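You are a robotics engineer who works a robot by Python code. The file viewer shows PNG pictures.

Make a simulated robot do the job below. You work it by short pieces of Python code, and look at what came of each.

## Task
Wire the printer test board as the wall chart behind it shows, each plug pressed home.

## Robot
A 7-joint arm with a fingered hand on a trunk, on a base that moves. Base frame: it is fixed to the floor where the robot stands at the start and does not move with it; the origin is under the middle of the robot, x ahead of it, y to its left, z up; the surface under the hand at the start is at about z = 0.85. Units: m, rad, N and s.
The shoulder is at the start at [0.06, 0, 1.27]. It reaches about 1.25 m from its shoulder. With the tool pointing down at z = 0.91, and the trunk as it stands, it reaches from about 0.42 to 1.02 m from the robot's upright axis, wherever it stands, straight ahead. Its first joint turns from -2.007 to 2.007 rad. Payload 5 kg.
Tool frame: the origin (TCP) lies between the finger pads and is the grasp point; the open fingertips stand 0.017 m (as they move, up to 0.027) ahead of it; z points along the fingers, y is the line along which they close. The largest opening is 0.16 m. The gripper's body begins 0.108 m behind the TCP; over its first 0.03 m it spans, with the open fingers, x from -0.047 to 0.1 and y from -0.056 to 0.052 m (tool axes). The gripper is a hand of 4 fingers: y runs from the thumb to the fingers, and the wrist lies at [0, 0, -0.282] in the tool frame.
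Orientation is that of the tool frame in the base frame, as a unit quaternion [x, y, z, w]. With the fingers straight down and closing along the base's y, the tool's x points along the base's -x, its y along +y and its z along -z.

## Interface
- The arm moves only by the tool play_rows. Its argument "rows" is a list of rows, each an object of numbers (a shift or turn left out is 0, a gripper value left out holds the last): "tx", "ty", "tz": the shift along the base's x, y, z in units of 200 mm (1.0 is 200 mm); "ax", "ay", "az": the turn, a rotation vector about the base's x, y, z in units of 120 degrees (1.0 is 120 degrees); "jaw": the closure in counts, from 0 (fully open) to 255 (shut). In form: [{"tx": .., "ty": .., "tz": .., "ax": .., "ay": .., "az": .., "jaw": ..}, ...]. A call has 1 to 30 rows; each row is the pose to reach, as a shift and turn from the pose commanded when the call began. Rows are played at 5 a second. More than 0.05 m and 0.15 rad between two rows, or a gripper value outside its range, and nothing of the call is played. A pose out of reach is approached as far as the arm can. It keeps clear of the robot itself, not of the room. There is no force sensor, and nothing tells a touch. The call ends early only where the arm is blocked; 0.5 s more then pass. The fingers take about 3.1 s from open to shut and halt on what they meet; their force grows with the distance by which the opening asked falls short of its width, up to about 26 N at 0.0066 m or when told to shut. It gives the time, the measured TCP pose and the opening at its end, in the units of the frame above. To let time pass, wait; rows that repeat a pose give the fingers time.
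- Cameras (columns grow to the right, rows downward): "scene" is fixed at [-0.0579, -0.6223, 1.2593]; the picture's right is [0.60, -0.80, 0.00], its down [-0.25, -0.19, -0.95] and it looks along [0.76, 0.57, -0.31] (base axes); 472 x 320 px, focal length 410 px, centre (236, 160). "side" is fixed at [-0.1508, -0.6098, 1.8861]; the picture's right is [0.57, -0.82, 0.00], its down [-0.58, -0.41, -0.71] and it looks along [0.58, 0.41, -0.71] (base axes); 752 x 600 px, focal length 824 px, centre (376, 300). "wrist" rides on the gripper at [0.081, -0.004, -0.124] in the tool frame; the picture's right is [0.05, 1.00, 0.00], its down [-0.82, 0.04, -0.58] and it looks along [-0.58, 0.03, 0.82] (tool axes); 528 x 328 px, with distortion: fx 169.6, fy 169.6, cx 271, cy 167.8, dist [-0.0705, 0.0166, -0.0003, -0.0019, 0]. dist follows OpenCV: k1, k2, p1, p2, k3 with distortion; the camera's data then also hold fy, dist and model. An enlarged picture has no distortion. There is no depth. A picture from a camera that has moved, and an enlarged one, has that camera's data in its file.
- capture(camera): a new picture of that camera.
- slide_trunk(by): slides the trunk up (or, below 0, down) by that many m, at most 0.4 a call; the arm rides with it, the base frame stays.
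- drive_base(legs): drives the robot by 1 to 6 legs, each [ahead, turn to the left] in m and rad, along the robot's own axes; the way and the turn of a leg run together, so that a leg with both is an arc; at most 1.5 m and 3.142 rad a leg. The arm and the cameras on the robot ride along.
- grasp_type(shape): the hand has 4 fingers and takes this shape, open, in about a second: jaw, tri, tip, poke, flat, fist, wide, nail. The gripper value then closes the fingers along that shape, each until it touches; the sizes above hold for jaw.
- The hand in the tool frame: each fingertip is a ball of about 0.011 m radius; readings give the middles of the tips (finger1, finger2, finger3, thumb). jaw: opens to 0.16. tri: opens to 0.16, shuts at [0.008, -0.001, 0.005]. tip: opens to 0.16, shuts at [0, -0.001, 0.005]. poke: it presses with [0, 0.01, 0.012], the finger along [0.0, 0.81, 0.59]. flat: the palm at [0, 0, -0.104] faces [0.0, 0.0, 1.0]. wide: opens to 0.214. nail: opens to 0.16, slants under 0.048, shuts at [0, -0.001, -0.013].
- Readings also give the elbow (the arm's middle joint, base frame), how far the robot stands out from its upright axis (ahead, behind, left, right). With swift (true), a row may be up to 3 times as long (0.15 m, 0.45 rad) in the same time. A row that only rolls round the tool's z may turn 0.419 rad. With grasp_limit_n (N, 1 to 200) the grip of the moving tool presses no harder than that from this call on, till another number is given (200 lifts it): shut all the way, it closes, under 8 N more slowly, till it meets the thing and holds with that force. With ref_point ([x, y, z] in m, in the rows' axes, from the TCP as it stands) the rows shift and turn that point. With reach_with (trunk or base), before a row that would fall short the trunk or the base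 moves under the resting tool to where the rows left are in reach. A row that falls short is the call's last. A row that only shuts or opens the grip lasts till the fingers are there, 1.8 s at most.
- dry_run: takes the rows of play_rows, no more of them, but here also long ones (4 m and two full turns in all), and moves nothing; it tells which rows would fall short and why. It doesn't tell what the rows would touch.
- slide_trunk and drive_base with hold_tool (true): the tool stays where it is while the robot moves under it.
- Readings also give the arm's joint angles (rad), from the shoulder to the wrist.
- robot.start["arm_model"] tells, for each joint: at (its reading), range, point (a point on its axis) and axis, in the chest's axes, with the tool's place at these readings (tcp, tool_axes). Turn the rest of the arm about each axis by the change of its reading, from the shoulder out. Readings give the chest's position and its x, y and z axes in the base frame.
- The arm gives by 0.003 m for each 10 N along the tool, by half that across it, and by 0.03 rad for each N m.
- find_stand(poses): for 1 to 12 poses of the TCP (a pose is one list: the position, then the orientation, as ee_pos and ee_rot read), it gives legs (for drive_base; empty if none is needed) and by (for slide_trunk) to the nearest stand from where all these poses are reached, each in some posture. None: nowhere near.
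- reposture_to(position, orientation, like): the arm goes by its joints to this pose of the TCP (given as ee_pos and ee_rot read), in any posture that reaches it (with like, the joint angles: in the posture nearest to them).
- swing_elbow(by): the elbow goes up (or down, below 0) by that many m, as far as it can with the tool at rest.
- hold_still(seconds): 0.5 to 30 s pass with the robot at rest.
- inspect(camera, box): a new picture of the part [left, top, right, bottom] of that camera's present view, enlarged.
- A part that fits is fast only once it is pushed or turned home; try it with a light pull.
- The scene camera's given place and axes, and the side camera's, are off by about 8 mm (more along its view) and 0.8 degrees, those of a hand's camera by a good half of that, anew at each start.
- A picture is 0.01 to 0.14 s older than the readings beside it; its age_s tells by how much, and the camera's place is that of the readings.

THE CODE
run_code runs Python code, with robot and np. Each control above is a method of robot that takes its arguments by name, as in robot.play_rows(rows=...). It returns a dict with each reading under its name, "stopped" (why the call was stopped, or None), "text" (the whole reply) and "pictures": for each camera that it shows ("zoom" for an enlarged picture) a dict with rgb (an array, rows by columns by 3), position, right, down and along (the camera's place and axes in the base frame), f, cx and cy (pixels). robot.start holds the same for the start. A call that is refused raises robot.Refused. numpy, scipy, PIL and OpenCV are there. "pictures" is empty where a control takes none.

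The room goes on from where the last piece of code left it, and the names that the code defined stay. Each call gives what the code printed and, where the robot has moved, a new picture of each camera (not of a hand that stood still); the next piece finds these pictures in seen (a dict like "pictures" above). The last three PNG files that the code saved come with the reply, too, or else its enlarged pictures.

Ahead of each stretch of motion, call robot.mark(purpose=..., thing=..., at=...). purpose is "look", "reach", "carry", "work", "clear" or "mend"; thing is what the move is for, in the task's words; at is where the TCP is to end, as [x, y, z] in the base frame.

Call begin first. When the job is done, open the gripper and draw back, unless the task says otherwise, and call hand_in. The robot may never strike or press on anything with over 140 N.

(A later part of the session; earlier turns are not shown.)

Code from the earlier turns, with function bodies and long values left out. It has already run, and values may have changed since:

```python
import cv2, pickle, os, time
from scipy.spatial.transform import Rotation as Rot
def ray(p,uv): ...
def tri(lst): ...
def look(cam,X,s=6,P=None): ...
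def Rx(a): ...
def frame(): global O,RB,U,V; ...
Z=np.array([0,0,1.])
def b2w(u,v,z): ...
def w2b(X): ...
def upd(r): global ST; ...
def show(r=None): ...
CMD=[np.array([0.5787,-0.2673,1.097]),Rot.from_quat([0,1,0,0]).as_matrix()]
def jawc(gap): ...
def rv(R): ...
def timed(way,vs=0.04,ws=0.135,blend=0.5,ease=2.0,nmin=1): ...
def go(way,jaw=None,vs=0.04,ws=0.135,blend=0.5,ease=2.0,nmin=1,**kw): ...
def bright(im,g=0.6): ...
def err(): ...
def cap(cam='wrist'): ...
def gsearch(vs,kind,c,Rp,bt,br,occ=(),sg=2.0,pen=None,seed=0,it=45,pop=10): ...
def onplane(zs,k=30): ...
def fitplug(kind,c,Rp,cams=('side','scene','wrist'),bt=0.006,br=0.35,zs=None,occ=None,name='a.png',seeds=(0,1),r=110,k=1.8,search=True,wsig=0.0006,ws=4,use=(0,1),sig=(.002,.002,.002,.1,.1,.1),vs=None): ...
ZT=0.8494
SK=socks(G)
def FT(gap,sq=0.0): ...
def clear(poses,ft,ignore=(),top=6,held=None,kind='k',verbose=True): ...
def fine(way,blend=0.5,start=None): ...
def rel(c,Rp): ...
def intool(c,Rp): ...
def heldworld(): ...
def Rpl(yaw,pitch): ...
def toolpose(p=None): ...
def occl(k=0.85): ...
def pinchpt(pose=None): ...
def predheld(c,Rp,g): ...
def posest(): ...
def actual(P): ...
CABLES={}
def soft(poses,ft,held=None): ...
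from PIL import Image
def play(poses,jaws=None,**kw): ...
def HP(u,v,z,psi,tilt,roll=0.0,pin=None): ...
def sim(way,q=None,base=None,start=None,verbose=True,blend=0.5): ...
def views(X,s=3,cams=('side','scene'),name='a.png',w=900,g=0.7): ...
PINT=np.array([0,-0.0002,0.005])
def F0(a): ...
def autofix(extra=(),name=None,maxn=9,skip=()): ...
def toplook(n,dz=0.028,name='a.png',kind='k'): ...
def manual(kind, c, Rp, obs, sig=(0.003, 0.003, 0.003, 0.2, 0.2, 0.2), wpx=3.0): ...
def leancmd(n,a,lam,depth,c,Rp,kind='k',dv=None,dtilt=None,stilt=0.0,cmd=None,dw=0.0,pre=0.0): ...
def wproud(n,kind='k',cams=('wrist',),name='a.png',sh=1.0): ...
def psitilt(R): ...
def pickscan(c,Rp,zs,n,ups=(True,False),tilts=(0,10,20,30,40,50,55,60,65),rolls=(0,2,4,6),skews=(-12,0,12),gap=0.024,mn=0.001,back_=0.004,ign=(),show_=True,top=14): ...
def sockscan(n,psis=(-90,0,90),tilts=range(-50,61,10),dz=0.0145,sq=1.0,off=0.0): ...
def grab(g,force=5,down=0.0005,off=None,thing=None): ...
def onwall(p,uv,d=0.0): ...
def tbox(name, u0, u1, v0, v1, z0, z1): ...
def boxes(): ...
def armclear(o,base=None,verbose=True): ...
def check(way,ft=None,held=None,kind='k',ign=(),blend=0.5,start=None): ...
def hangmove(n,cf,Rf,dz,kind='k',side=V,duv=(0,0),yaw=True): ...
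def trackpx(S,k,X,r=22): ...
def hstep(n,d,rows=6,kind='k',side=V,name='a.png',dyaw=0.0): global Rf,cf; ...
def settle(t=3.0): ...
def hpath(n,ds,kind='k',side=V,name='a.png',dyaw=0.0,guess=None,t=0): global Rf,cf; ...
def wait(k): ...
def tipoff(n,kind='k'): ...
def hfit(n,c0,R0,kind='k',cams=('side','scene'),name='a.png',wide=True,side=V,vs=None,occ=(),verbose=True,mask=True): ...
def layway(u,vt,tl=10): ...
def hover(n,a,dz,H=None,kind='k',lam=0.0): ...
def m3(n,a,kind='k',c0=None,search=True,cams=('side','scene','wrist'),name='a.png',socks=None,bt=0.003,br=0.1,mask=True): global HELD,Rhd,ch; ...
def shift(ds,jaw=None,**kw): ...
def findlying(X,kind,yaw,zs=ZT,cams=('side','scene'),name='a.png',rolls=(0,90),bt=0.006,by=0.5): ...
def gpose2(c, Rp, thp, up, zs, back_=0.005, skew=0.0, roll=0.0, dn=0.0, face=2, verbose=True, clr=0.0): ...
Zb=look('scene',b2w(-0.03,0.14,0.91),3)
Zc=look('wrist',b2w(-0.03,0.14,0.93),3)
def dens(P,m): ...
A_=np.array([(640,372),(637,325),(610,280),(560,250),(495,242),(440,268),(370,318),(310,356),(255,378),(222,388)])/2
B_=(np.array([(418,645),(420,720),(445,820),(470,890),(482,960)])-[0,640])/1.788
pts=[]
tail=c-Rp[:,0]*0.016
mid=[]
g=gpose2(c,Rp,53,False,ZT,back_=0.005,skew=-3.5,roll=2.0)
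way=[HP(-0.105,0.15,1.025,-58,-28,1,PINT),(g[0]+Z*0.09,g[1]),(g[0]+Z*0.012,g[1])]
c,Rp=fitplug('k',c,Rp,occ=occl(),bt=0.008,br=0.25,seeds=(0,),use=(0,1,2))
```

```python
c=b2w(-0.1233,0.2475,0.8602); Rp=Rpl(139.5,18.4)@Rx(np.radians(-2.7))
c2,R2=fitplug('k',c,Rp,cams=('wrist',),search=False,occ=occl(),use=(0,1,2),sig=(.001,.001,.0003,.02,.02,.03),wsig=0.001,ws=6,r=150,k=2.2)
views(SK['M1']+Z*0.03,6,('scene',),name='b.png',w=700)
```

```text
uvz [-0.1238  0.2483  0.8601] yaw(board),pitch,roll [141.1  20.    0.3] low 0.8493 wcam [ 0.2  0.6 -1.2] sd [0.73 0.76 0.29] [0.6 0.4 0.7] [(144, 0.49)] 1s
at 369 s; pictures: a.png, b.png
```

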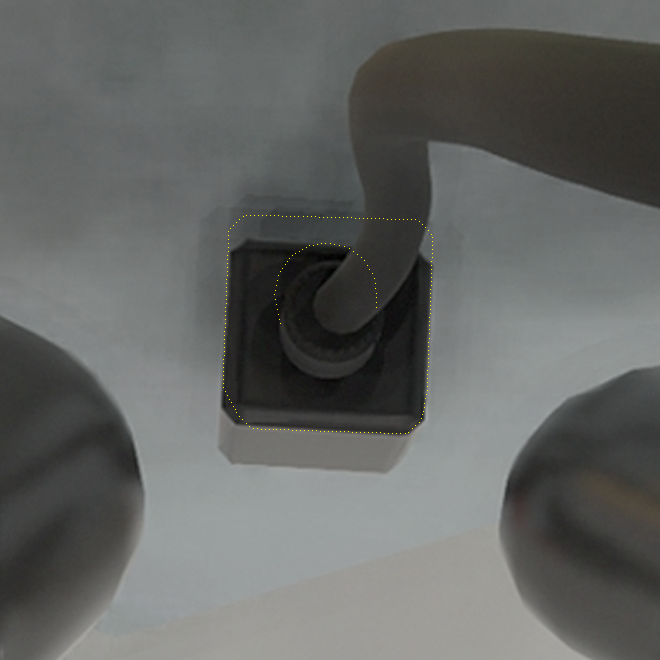

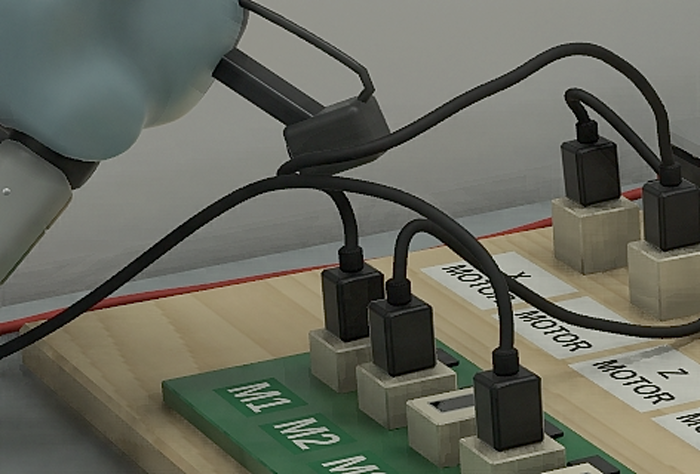

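```python
grab(g,force=6,down=0.0003)
HELD=predheld(c,Rp,toolpose()); H0=HELD
```

```text
off [ 1.7 -0.3  0.3]
  at grasp rel. plan [-1.1 -0.   0.5]
t 372.0 stop None pos [0.5121, 0.324, 0.8711] rot [0.826, -0.481, -0.252, -0.153] gap 0.0
 tips [[0.0301, 0.1249, -0.0147], [-0.0004, 0.0111, 0.0088], [-0.0303, 0.1219, -0.0116], [0.0, -0.0137, 0.0046]]
 q [0.407, 1.457, 0.935, 1.789, 2.286, -0.579, 0.281] elbow [0.4629, -0.1659, 1.3842]
at 372 s; pictures: scene, wrist, side
```

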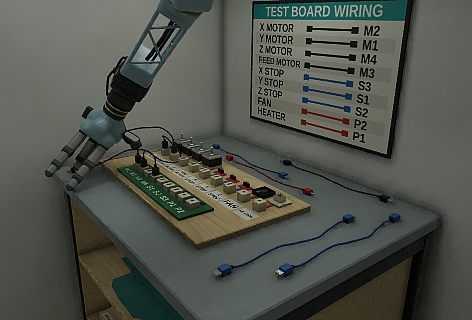

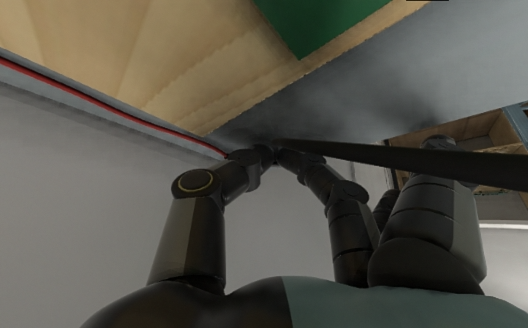

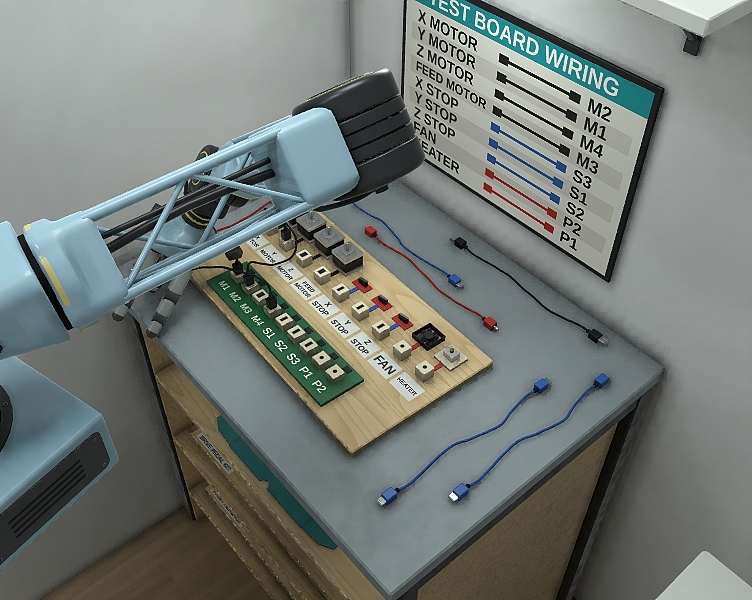

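```python
views(c,6,('scene','wrist'),w=800,g=0.5)
W=look('wrist',c,6); Image.fromarray(cv2.resize(bright(W['rgb'],0.45),None,fx=1.7,fy=1.7,interpolation=cv2.INTER_CUBIC)).save('b.png')
```

```text
at 372 s; pictures: a.png, b.png
```

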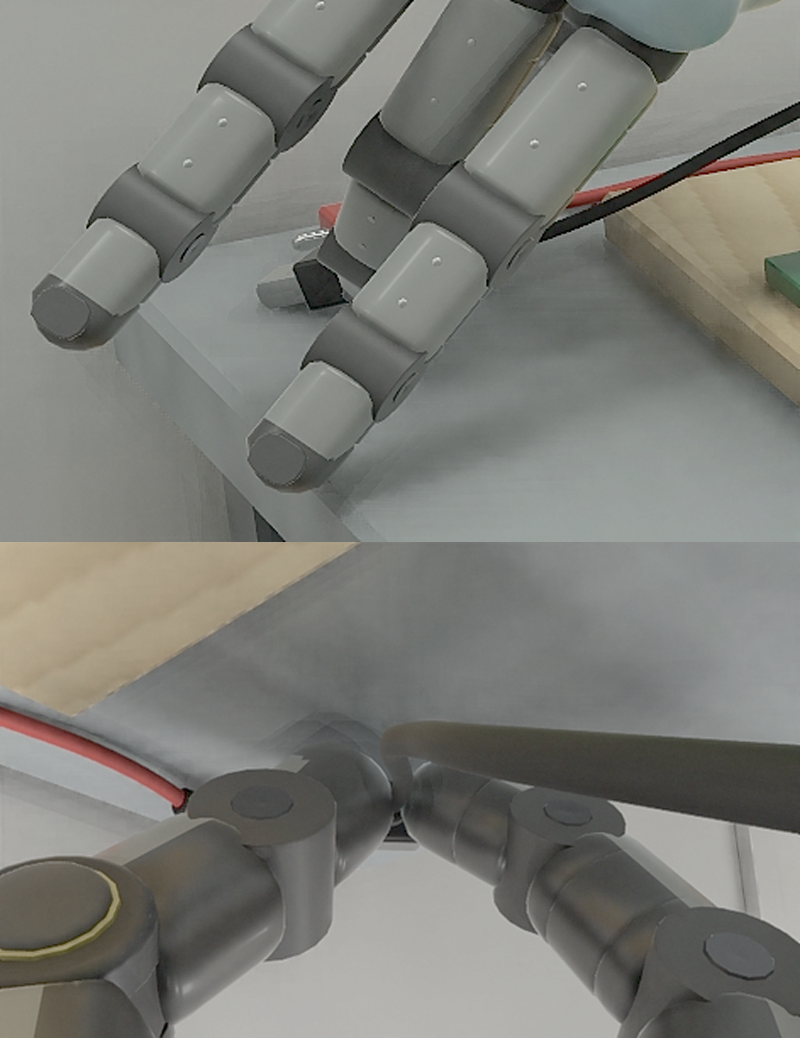

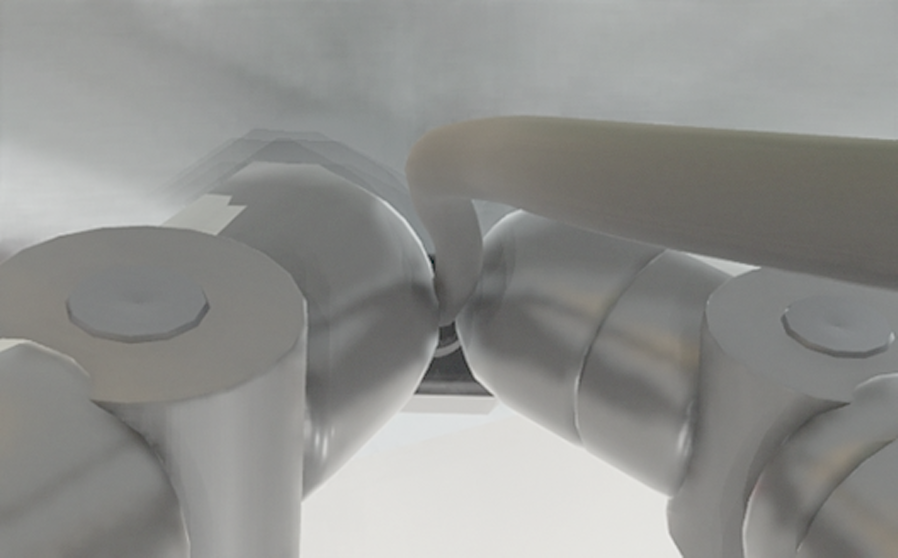

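```python
robot.mark(purpose='mend',thing='second plug of third black lead',at=CMD[0].tolist())
play([(CMD[0]+Z*0.001,CMD[1])],jawc(0.026),grasp_limit_n=20)
c0_=c+Rp[:,0]*0.012; c0_[2]=0.859
occ=occl(); vs=[look('scene',c0_,6),look('wrist',c0_,6)]
res=[gsearch(vs,'k',c0_,Rpl(141,15),(0.009,0.009,0.003),(0.15,0.25,0.2),occ,pen=onplane(ZT),seed=s) for s in (0,1)]; print([r_[2] for r_ in res])
c2,R2,_=max(res,key=lambda x:x[2]); c2,R2=fitplug('k',c2,R2,vs=vs,search=False,occ=occ,use=(0,1,2),r=130,k=2.3,wsig=0.001); rel(c2,R2)
```

```text
[np.float64(0.4675182300501678), np.float64(0.4449306595635316)]
uvz [-0.1347  0.257   0.8587] yaw(board),pitch,roll [134.8  14.7   0.1] low 0.8496 wcam [0.2 0.  0.3] sd [0.51 0.84 0.47] [0.6 0.4 0.4] [(19, 0.63), (130, 0.72)] 2s
  finger, thumb in plug frame [-17.7  20.5   1.6] [-18.9 -23.2   3.4]
at 373 s; pictures: scene, wrist, side, a.png
```

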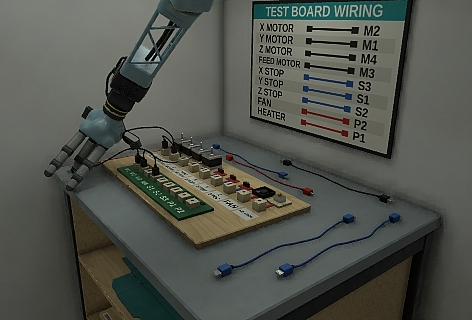

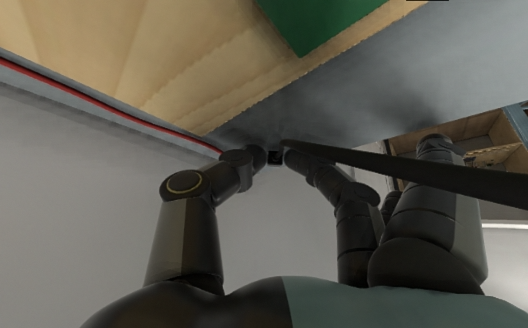

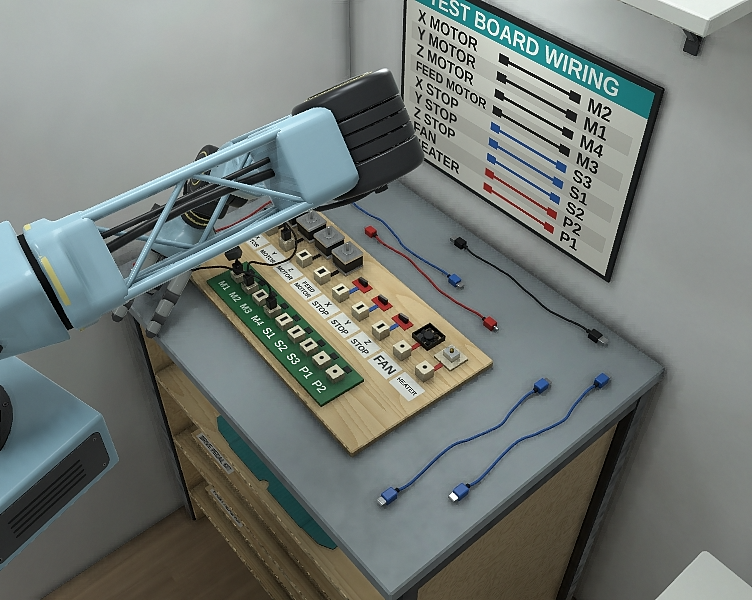

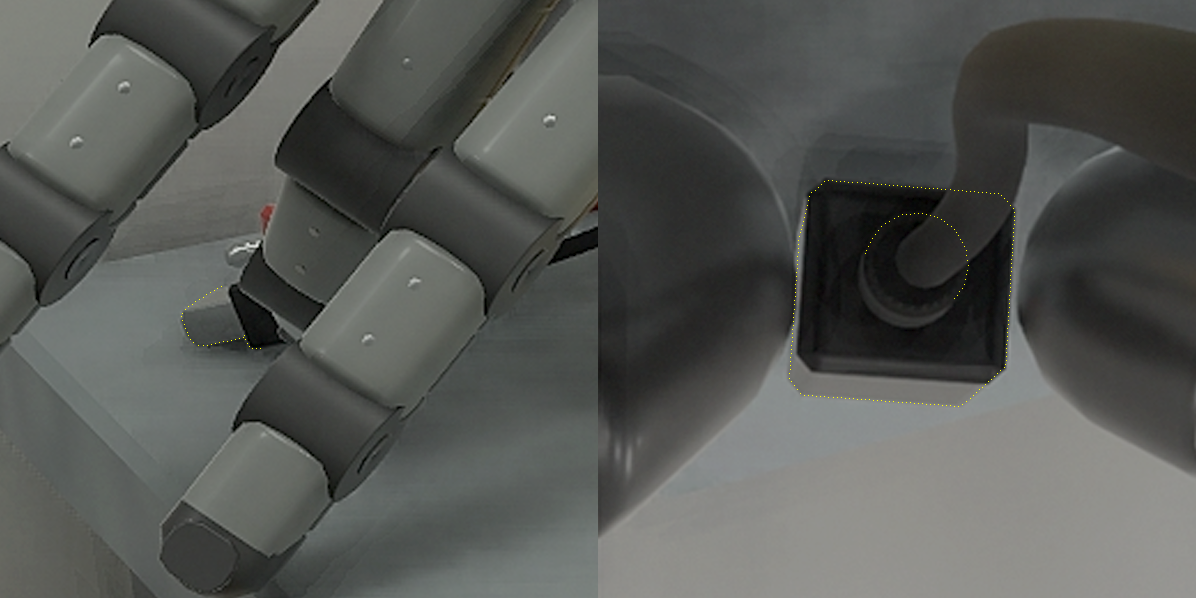

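```python
cap(); print(ST['finger_gap'],ST['fingertips'])
c,Rp=fitplug('k',c2,R2,cams=('scene','wrist'),search=False,occ=occl(),use=(0,1,2),r=130,k=2.3,wsig=0.001,ws=6); rel(c,Rp)
for thp in (52,55,58):
    for sk in (0,-4):
        print(thp,sk,end=''); g=gpose2(c,Rp,thp,False,ZT,back_=0.004,skew=sk,roll=0.0); clear([g],FT(0.026),ignore=[('thumb','table'),('finger','table')],top=5)
```

```text
0.0226 [[0.0299, 0.1241, -0.0143], [-0.0004, 0.021, 0.0062], [-0.0298, 0.1247, -0.0137], [0.0004, -0.0227, 0.0038]]
uvz [-0.1346  0.2567  0.8588] yaw(board),pitch,roll [136.4  14.8   0.5] low 0.8496 wcam [ 0.2 -0.   0.4] sd [0.49 0.83 0.46] [0.5 0.4 0.4] [(19, 0.68), (133, 0.74)] 2s
  finger, thumb in plug frame [-16.8  20.9   1.6] [-19.2 -22.8   3.4]
52 0  pinch 15.1 over surface, 4.8 off axis psi,tilt,roll [-43.7 -37.2   0.4]
  clearance mm: camera/stubM1 -6.1@0, camera/plugM1 1.5@0, thumbnail/lyingR2a 2.2@0, thumb/lyingR2a 4.9@0, idle/table 9.5@0 of 1
52 -4  pinch 15.1 over surface, 4.8 off axis psi,tilt,roll [-47.7 -37.2   0.4]
  clearance mm: camera/stubM1 1.1@0, thumbnail/lyingR2a 3.2@0, camera/plugM1 5.7@0, thumb/lyingR2a 6.2@0, idle/table 13.3@0 of 1
55 0  pinch 15.0 over surface, 4.7 off axis psi,tilt,roll [-43.7 -40.2   0.4]
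  clearance mm: camera/stubM1 -8.5@0, camera/plugM1 -6.8@0, thumbnail/lyingR2a 2.0@0, thumb/lyingR2a 5.0@0, idle/table 7.5@0 of 1
55 -4  pinch 15.0 over surface, 4.7 off axis psi,tilt,roll [-47.7 -40.2   0.4]
  clearance mm: camera/plugM1 -1.5@0, camera/stubM1 -0.8@0, thumbnail/lyingR2a 3.0@0, thumb/lyingR2a 6.3@0, camera/plugM2 11.1@0 of 1
58 0  pinch 14.8 over surface, 4.6 off axis psi,tilt,roll [-43.7 -43.2   0.4]
  clearance mm: camera/plugM1 -14.1@0, camera/stubM1 -10.4@0, thumbnail/lyingR2a 1.9@0, camera/sockM1 2.6@0, thumb/lyingR2a 5.0@0 of 1
58 -4  pinch 14.8 over surface, 4.6 off axis psi,tilt,roll [-47.7 -43.2   0.4]
  clearance mm: camera/plugM1 -6.6@0, camera/stubM1 -2.2@0, thumbnail/lyingR2a 2.9@0, camera/sockM1 4.4@0, thumb/lyingR2a 6.3@0 of 1
at 373 s; pictures: a.png
```

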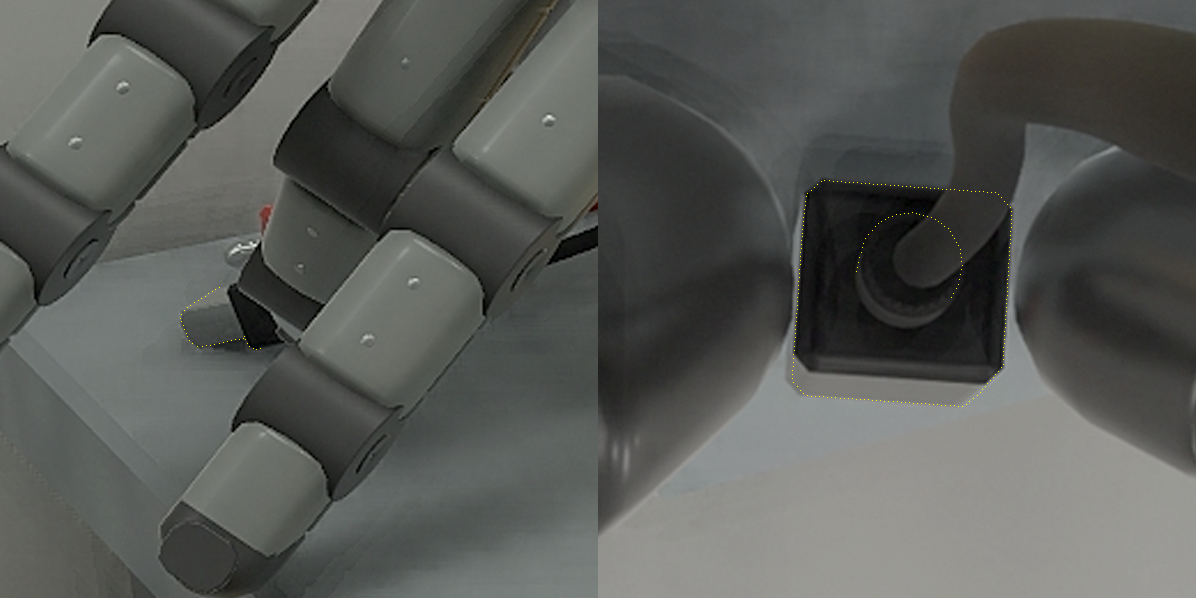

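```python
g=gpose2(c,Rp,55,False,ZT,back_=0.0035,skew=-3,roll=0.3)
off=posest(); print(off@RB*1e3); gc=(g[0]-off*0.6,g[1]); mid=(0.5*(CMD[0]+gc[0])+Z*0.002,Rot.from_matrix([CMD[1],gc[1]]).mean().as_matrix())
robot.mark(purpose='reach',thing='second plug of third black lead',at=g[0].tolist())
play(timed([tuple(CMD),mid,gc],0.005,0.05,ease=1)+[gc]); show()
c2,R2=fitplug('k',c,Rp,cams=('scene','wrist'),occ=occl(),use=(0,1,2),r=130,k=2.3,wsig=0.001,ws=6,bt=(0.005,0.005,0.002),br=0.12,zs=ZT,seeds=(0,)); rel(c2,R2)
```

```text
pinch 15.1 over surface, 5.0 off axis psi,tilt,roll [-46.7 -40.2   0.7]
[0.3287 0.0255 0.7358]
t 373.9 stop None pos [0.5046, 0.3364, 0.8697] rot [0.796, -0.5, -0.292, -0.179] gap 0.0273
 tips [[0.0296, 0.1234, -0.0155], [0.0002, 0.0225, 0.0065], [-0.0304, 0.1224, -0.0129], [0.0005, -0.0253, 0.0037]]
 q [0.45, 1.529, 0.972, 1.782, 2.327, -0.572, 0.26] elbow [0.4559, -0.1888, 1.3493]
scores [np.float64(0.273)]
uvz [-0.1348  0.2562  0.8592] yaw(board),pitch,roll [137.   16.8   0.7] low 0.8494 wcam [ 0.1 -0.1  0.2] sd [1.07 1.5  0.73] [0.6 0.5 1.9] [(2, 1.0), (145, 0.46)] 9s
  finger, thumb in plug frame [-0.8 22.6  5.2] [ -6.1 -25.    5.8]
at 374 s; pictures: scene, wrist, side, a.png
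```

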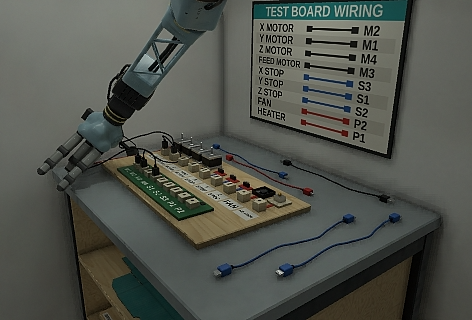

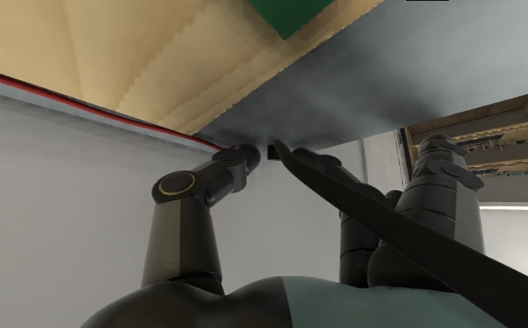

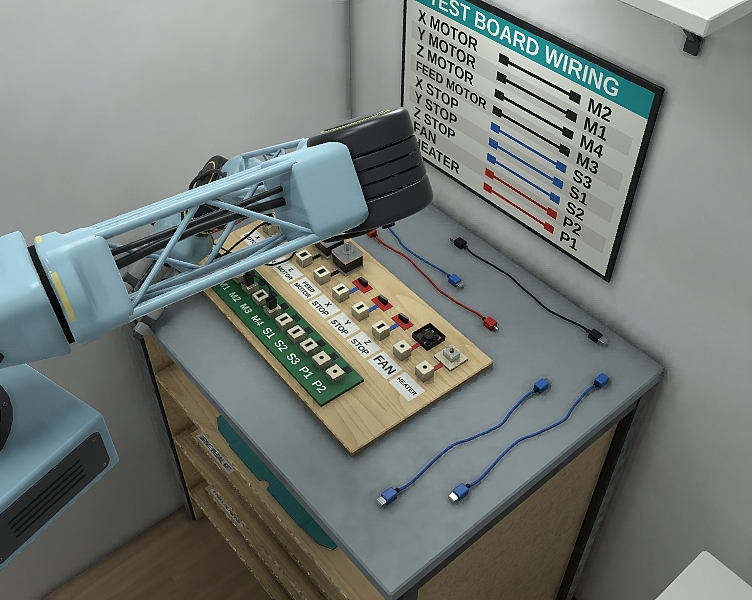

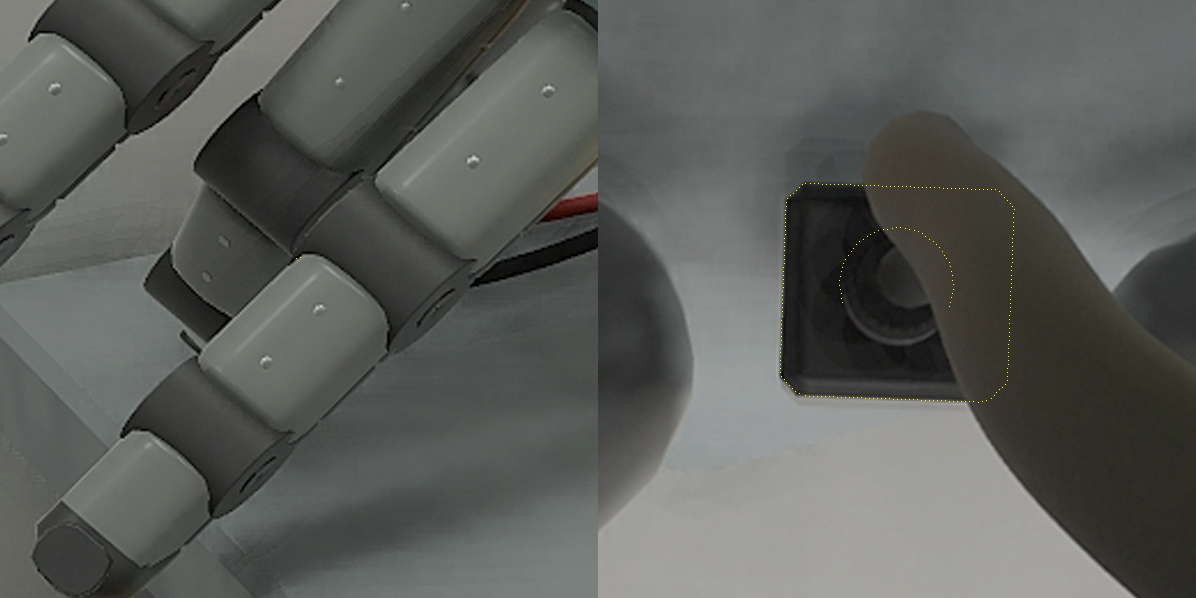

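```python
c,Rp=c2,R2
play([(CMD[0]-Z*0.0005,CMD[1])]); play([tuple(CMD)],255,grasp_limit_n=6); show()
HELD=predheld(c,Rp,toolpose())
W=look('wrist',c,6); Image.fromarray(cv2.resize(bright(W['rgb'],0.45),None,fx=1.5,fy=1.5,interpolation=cv2.INTER_CUBIC)).save('b.png')
```

```text
t 375.7 stop None pos [0.5051, 0.3366, 0.8694] rot [0.795, -0.5, -0.291, -0.18] gap 0.0126
 tips [[0.0303, 0.1201, -0.0106], [-0.0005, 0.0153, 0.0062], [-0.03, 0.1201, -0.0107], [0.0003, -0.0192, 0.0042]]
 q [0.452, 1.531, 0.972, 1.782, 2.325, -0.569, 0.258] elbow [0.4576, -0.1839, 1.3449]
at 376 s; pictures: scene, wrist, side, b.png
```

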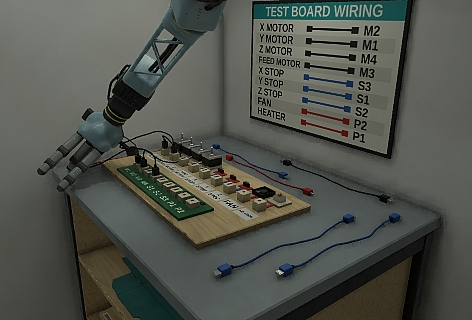

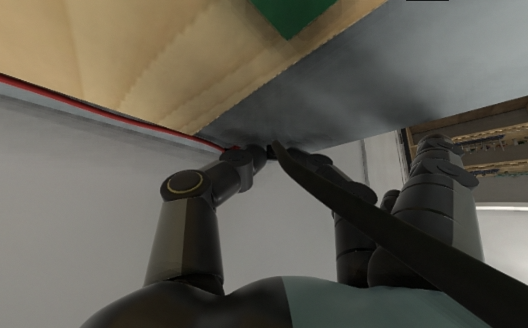

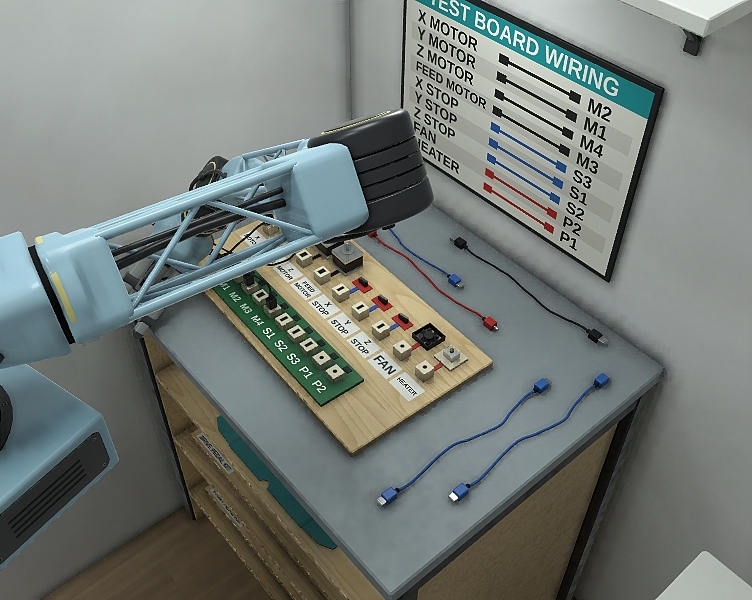

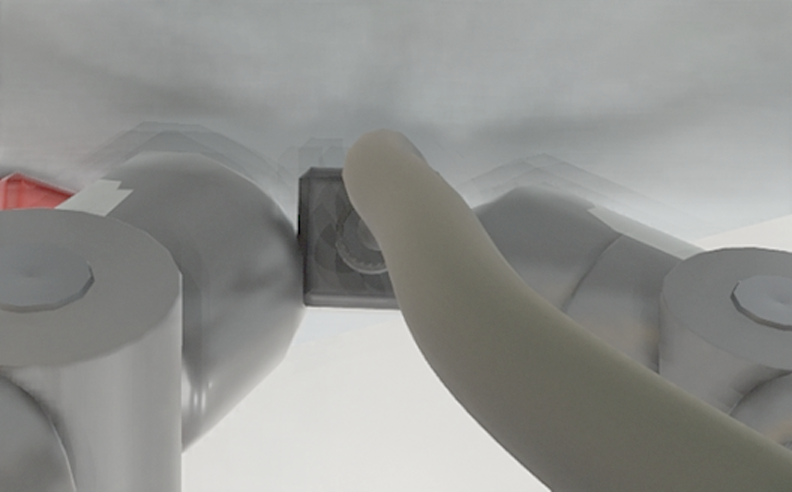

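```python
p0,R0=CMD[0].copy(),CMD[1].copy()
Ph=hover('ZM',V,0.005); print(w2b(Ph[0]+Ph[1]@PINT),np.round(psitilt(Ph[1]),1))
w1=[(p0+Z*0.03,R0),HP(-0.125,0.215,0.955,-55,-27,0,PINT)]
w2=[HP(-0.10,0.13,1.03,-72,-5,0,PINT),HP(-0.01,0.065,1.085,-86,20,0,PINT),HP(0.095,0.085,1.03,-90,32,0,PINT),(Ph[0]+Z*0.05-V*0.008,Ph[1]),Ph]
print(check(w1+w2,FT(0.009,1.0),held=HELD,start=(p0+Z*0.012,R0)))
robot.mark(purpose='carry',thing='black plug to Z MOTOR',at=Ph[0].tolist())
go(w1,vs=0.022,ws=0.09,ease=2); show()
ch,Rhd=heldworld(); H0=HELD; ch,Rhd=fitplug('k',ch,Rhd,occ=occl(),bt=0.004,br=0.2,seeds=(0,),use=(0,1,2)); rel(ch,Rhd); HELD=intool(ch,Rhd); print((HELD[0]-H0[0])*1e3,np.degrees(rv(HELD[1]@H0[1].T)))
```

```text
[0.1179 0.1169 0.9153] [-90.5  33.   -3.6]
  clearance mm: camera/stubM1 -0.6@0, idle/sockM1 3.9@92, HELD/sockZM 5.0@92, idle/plugM1 5.0@92, idle/table 6.7@0, idle/stubM1 9.3@90 of 93
  cables: ['K3 camera -11@1']
  sim end [-0.18  1.22  0.32  1.29  2.29 -1.2   1.23] err 0.0000 margin j4 0.45 maxstep 0.09 elbow Vt -0.07..0.21
  arm clearance mm: wristj/leftwall 20@30, elbow/shelf 115@2, wristj/bracketL 166@25 of 31
  dry 16 rows: every row is in reach
(-0.0006, 0.0203, True)
t 377.6 stop None pos [0.5004, 0.296, 0.9589] rot [0.786, -0.573, -0.189, -0.136] gap 0.0125
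 tips [[0.0299, 0.1066, -0.0013], [-0.0005, 0.0153, 0.0062], [-0.0307, 0.1058, -0.0018], [0.0003, -0.0192, 0.0042]]
 q [0.379, 1.141, 0.867, 2.007, 2.309, -0.419, 0.613] elbow [0.4375, -0.141, 1.5343]
scores [np.float64(0.354)]
uvz [-0.1213  0.2132  0.9504] yaw(board),pitch,roll [125.5  31.7  -1.6] low 0.9362 wcam [ 0.1 -0.8 -0. ] sd [0.36 0.68 0.36] [1.  1.  1.6] [(12, 0.25), (49, 0.43), (103, 0.38)] 15s
  finger, thumb in plug frame [ 2.  17.1  6.6] [ -0.4 -17.4   5.9]
[ 2.6965 -3.0116 -2.1661] [3.3909 1.695  0.6426]
at 378 s; pictures: scene, wrist, side, a.png
```

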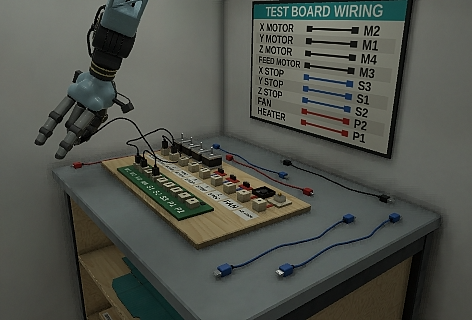

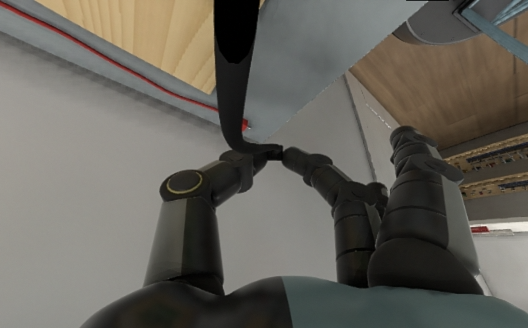

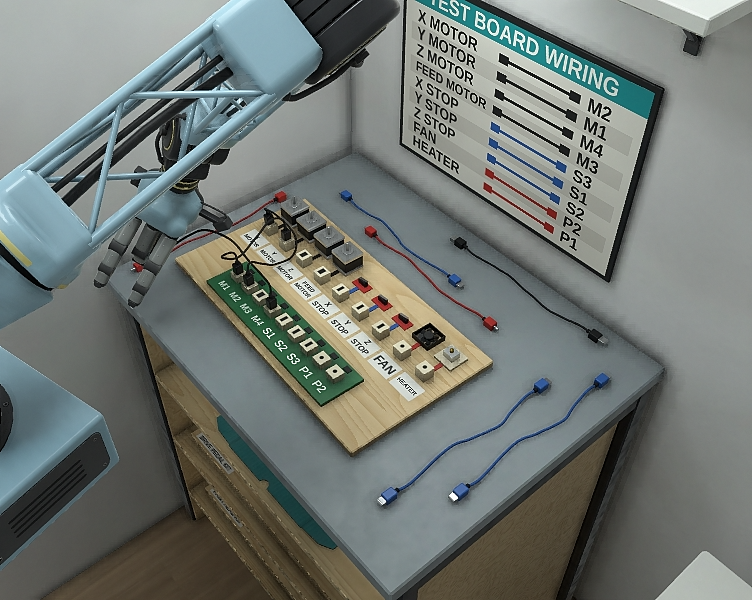

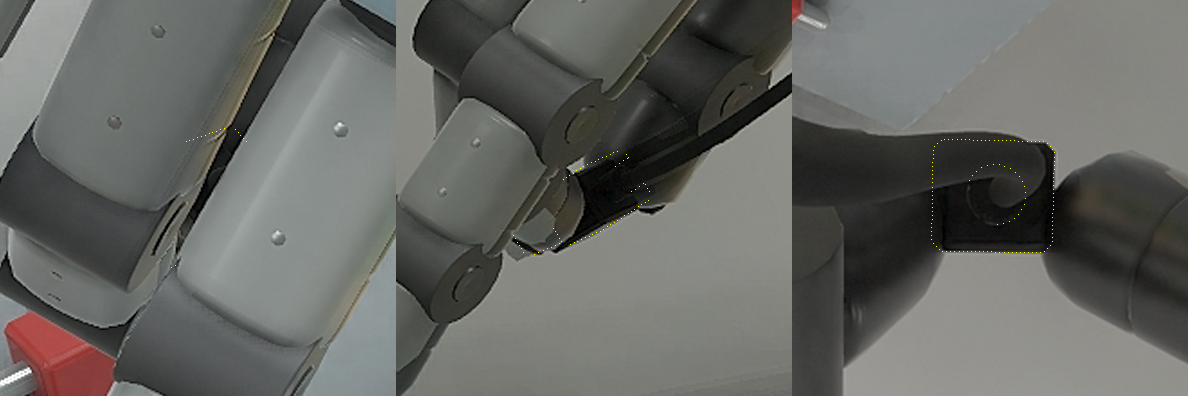

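```python
HELD=(H0[0]+np.array([0,-0.0015,0]),Rx(np.radians(2.5))@H0[1])
Ph=hover('ZM',V,0.009); print(w2b(Ph[0]+Ph[1]@PINT),np.round(psitilt(Ph[1]),1))
w2=[HP(-0.10,0.13,1.03,-72,-5,0,PINT),HP(-0.01,0.065,1.085,-86,20,0,PINT),HP(0.10,0.08,1.03,-90,31,0,PINT),(Ph[0]+Z*0.045-V*0.012,Ph[1]),Ph]
m=clear(fine(w2),FT(0.010,0.7),held=HELD); o=sim(w2); assert m>0.003 and armclear(o)>0.012
go(w2,vs=0.028,ws=0.11,ease=3); show()
m3('ZM',V,bt=0.005,br=0.15)
```

```text
[0.1166 0.117  0.9193] [-91.9  33.   -1.5]
  clearance mm: idle/plugM1 -4.5@76, idle/stubM1 -0.2@73, idle/stubM2 5.4@76, HELD/sockZM 9.0@76, idle/sockM1 9.3@76, wrist/leftwall 12.9@76 of 77
  sim end [-0.17  1.23  0.33  1.26  2.32 -1.23  1.2 ] err 0.0000 margin j4 0.45 maxstep 0.07 elbow Vt -0.01..0.21
Traceback (most recent call last):
  File "code231", line 5, in <module>
    m=clear(fine(w2),FT(0.010,0.7),held=HELD); o=sim(w2); assert m>0.003 and armclear(o)>0.012
                                                                 ^^^^^^^^^^^^^^^^^^^^^^^^^^^^^
AssertionError
at 378 s; pictures: none, as the robot has not moved
```

```python
W0=look('wrist',pinchpt(),6)
play([tuple(CMD)]*3,255,grasp_limit_n=11); show()
W1=look('wrist',pinchpt(),6); S1=look('scene',pinchpt(),6)
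Image.fromarray(np.vstack([np.hstack([bright(w['rgb'][:,100:-100],0.45) for w in (W0,W1)]),cv2.resize(bright(S1['rgb'],0.55),(656,445))])).save('a.png')
m=clear(fine(w2),np.array(ST['fingertips']),held=HELD)
```

```text
t 378.5 stop None pos [0.5004, 0.2963, 0.9587] rot [0.786, -0.573, -0.189, -0.136] gap 0.012
 tips [[0.0295, 0.1014, 0.0009], [-0.0005, 0.0153, 0.0062], [-0.0297, 0.1018, 0.0013], [0.0005, -0.0193, 0.0037]]
 q [0.379, 1.141, 0.867, 2.005, 2.309, -0.421, 0.613] elbow [0.4375, -0.141, 1.5343]
  clearance mm: idle/plugM1 -2.2@76, idle/stubM1 2.1@73, idle/stubM2 5.9@76, idle/sockM1 7.8@76, HELD/sockZM 9.0@76, thumbnail/motorZM 11.4@76 of 77
at 379 s; pictures: scene, wrist, side, a.png
```

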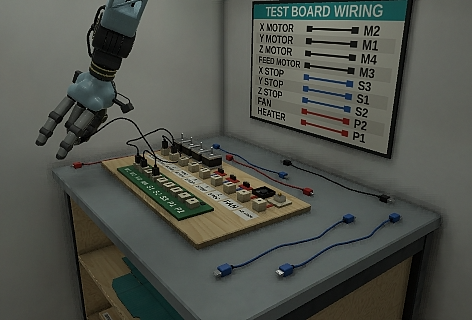

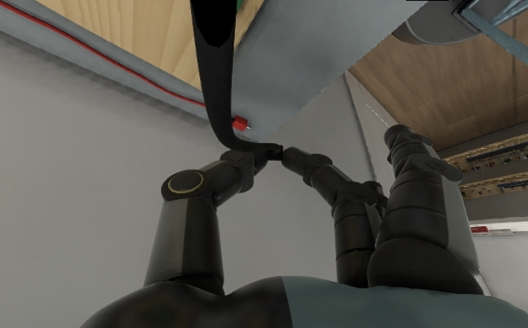

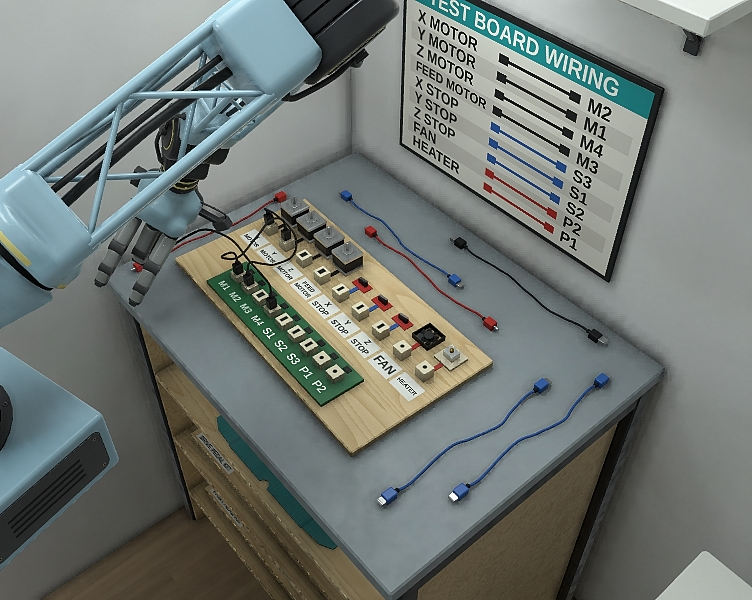

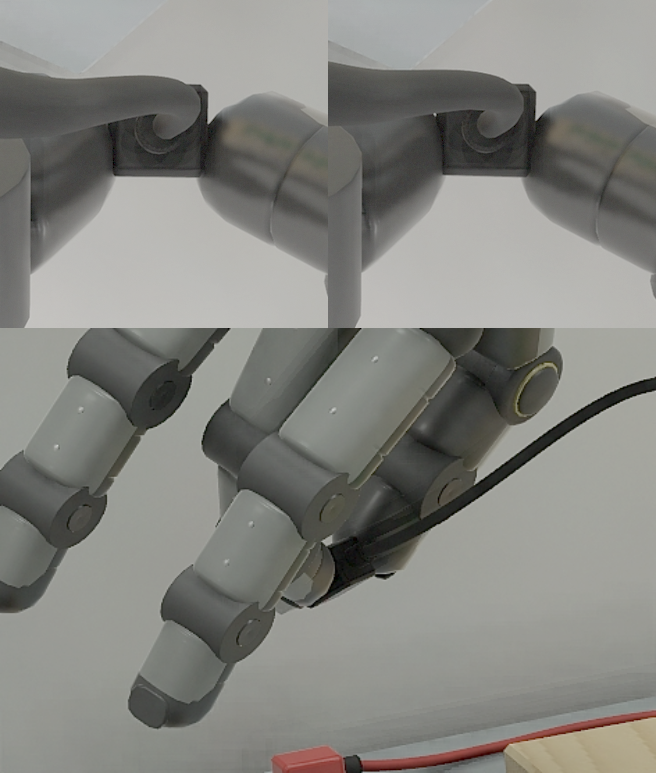

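```python
m=clear(fine(w2),FT(0.009,1.0),held=HELD); assert m>0.001
go(w2,vs=0.028,ws=0.11,ease=3); show()
m3('ZM',V,bt=0.005,br=0.15)
```

```text
clearance mm: idle/plugM1 3.7@76, idle/stubM1 8.0@73, idle/sockM1 8.2@76, HELD/sockZM 9.0@76, idle/stubM2 9.7@76, wrist/leftwall 12.9@76 of 77
t 382.9 stop None pos [0.7024, 0.1373, 0.9244] rot [-0.552, 0.783, -0.177, -0.224] gap 0.011
 tips [[0.0301, 0.0971, 0.0031], [-0.0005, 0.0153, 0.0062], [-0.03, 0.098, 0.003], [0.0005, -0.0193, 0.0037]]
 q [-0.178, 1.229, 0.321, 1.262, 2.323, -1.229, 1.196] elbow [0.4666, 0.0987, 1.4778]
  wrist fix [-0.08 -0.25 -0.05] [ 0.03 -0.01  0.09] {'FM': 0.03, 'XS': 0.02}
scores [np.float64(0.526)]
uvz [0.1184 0.1126 0.9136] yaw(board),pitch,roll [ 10.   86.9 -79.6] low 0.8911 wcam [-0.1 -0.1  0. ] sd [0.09 0.08 0.13] [0.6 0.2 0.3] [(98, 0.78), (69, 0.67), (137, 0.58)] 14s
  tip - slot (u,v,z) mm [2.74 1.   5.88] side tilt -3.1 twist 0.5 lean 0.5 hand tilt 33.0
  finger, thumb in plug frame [-4.6 16.5  6. ] [ -6.5 -18.2   5.8]
at 383 s; pictures: scene, wrist, side, a.png
```

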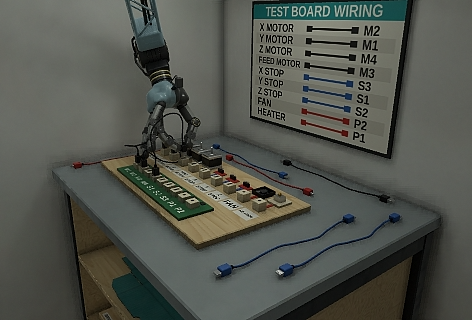

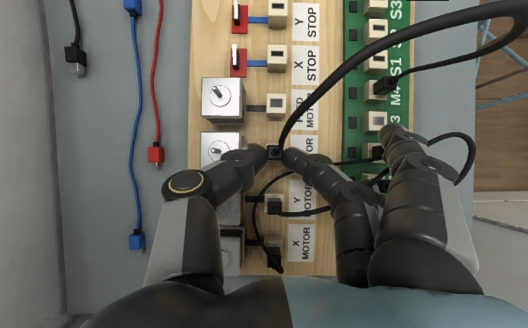

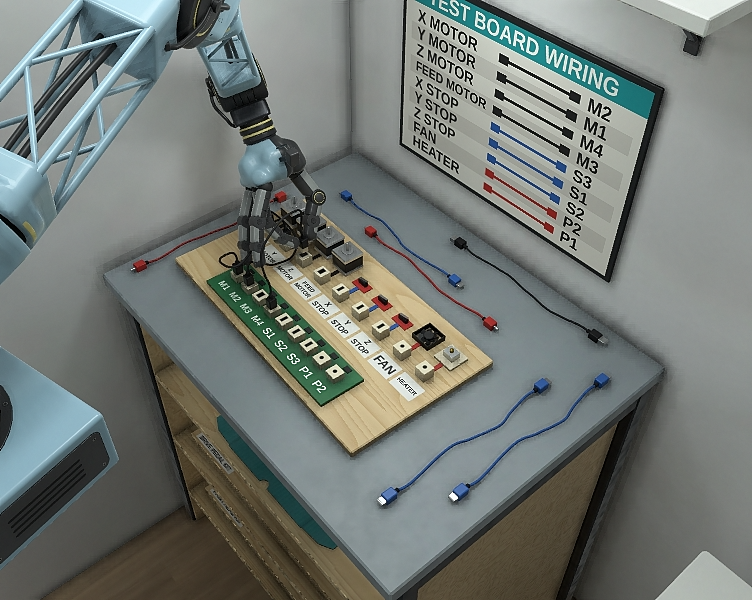

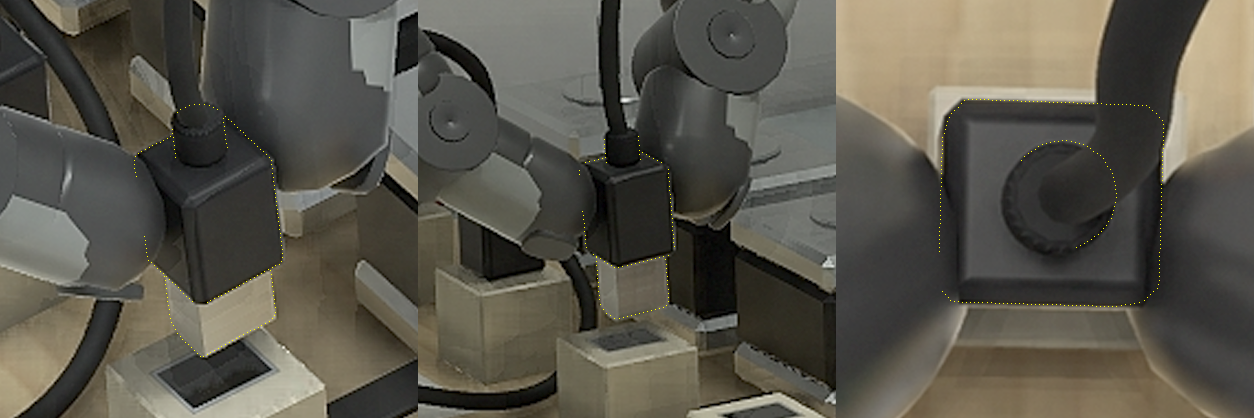

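```python
def align(n,a,dz,lam=0.0,kind='k',du=0.0,dv=0.0,rows=4,ign=(),margin=-0.0015):
    P_=leancmd(n,a,lam,-dz,ch,Rhd,kind,dv=0.0); P_=(P_[0]+U*du+V*dv,P_[1]); ps=timed([tuple(CMD),P_],0.004,0.03,ease=1.5,nmin=rows)
    m=clear([actual(p) for p in ps],np.array(ST['fingertips']),top=4,ignore=ign); assert m>margin; play(ps)
robot.mark(purpose='carry',thing='black plug to Z MOTOR',at=(CMD[0]-Z*0.004).tolist())
align('ZM',V,0.0018,0.5); m3('ZM',V,search=False)
```

```text
clearance mm: idle/plugM1 -0.2@3, idle/stubM1 4.4@3, idle/sockM1 7.6@1, idle/stubM2 8.9@0 of 4
  wrist fix [-1.27 -0.19 -0.1 ] [-0.03 -0.05  0.  ] {'FM': 0.04, 'XS': 0.02, 'M3': 0.01}
uvz [0.1168 0.1101 0.9103] yaw(board),pitch,roll [80.8 89.6 -8.5] low 0.8881 wcam [-0.1 -0.1  0. ] sd [0.09 0.08 0.13] [0.6 0.2 0.3] [(97, 0.74), (69, 0.68), (136, 0.57)] 3s
  tip - slot (u,v,z) mm [-0.01 -1.49  2.51] side tilt -0.1 twist 0.6 lean 0.4 hand tilt 33.2
  finger, thumb in plug frame [-4.5 16.5  5.9] [ -6.2 -18.1   5.9]
at 384 s; pictures: scene, wrist, side, a.png
```

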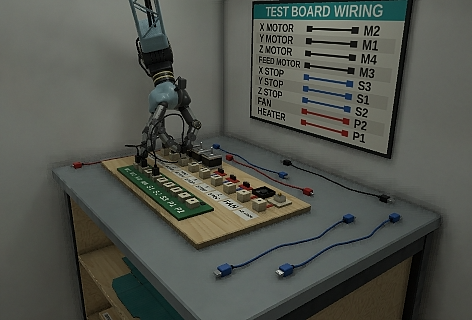

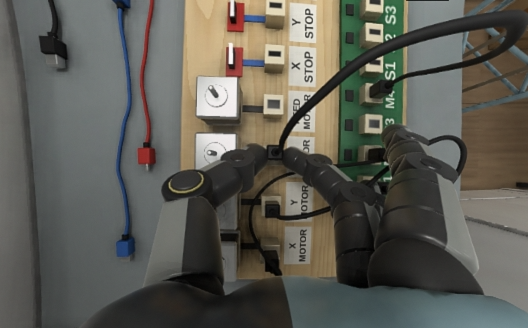

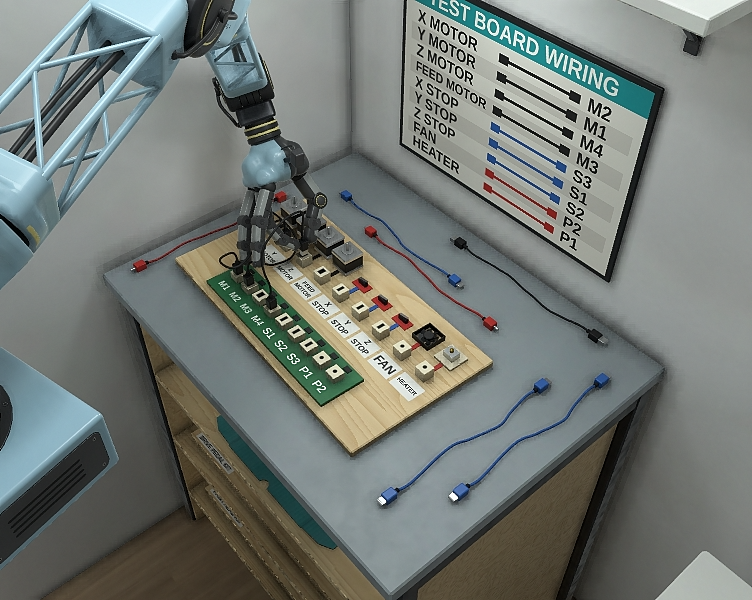

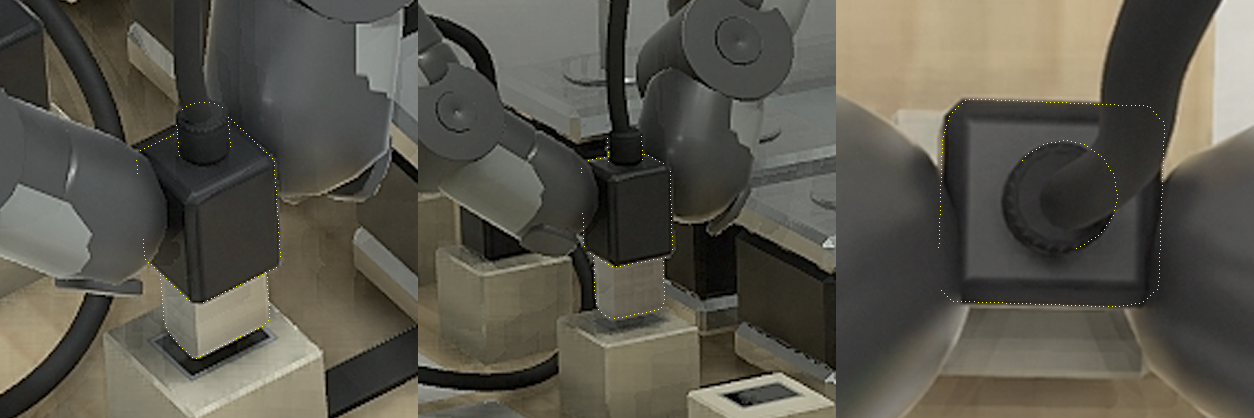

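```python
clear([actual((CMD[0]+V*0.0015-Z*0.0147,CMD[1]))],np.array(ST['fingertips']),top=8); clear([actual((CMD[0]+V*0.0015-Z*0.0147,CMD[1]))],FT(0.009,1),top=8)
robot.mark(purpose='work',thing='press black plug into Z MOTOR',at=(CMD[0]-Z*0.015).tolist())
shift([(0,0.9,-0.4),(0,1.5,-1.5),(0,1.5,-3.2),(0,1.4,-5.0),(0,1.3,-6.6),(0,1.2,-7.6)]); err()
m3('ZM',V,c0=(ch+V*0.0015-Z*0.006,Rhd))
```

```text
clearance mm: idle/sockM1 -4.0@0, idle/plugM1 -1.7@0, thumb/motorZM 2.0@0, thumbDIP/motorZM 2.3@0, fingernail/sockZM 4.4@0, idle/stubM2 4.8@0, finger/sockZM 5.2@0, thumbmid/motorZM 5.3@0 of 1
  clearance mm: idle/sockM1 -1.5@0, thumbDIP/motorZM 1.5@0, idle/plugM1 1.9@0, thumb/motorZM 2.8@0, idle/icM1 3.5@0, fingernail/sockZM 4.0@0, thumb/sockZM 4.3@0, thumbmid/motorZM 4.9@0 of 1
 cam-derived - cmd (mm, board axes) [-0.2   2.94  1.26] deg [-0.03 -0.38 -0.14]  ee-cmd [0.87 1.27 1.54] [-0.09 -0.34 -0.09]
  wrist fix [-0.42 -1.23 -0.2 ] [ 0.01  0.09 -0.08] {'FM': 0.05, 'XS': 0.04, 'M3': 0.02}
scores [np.float64(0.441)]
uvz [0.1157 0.1127 0.9049] yaw(board),pitch,roll [ -56.8   83.9 -145.6] low 0.8823 wcam [-0.1 -0.   0. ] sd [0.12 0.11 0.17] [0.8 0.5 0.5] [(73, 0.44), (51, 0.59), (139, 0.35)] 17s
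  tip - slot (u,v,z) mm [ 0.16 -1.07 -2.71] side tilt -3.4 twist 1.0 lean -5.1 hand tilt 33.2
  finger, thumb in plug frame [-4.7 15.8  5.7] [ -4.3 -17.8   6.3]
at 386 s; pictures: scene, wrist, side, a.png
```

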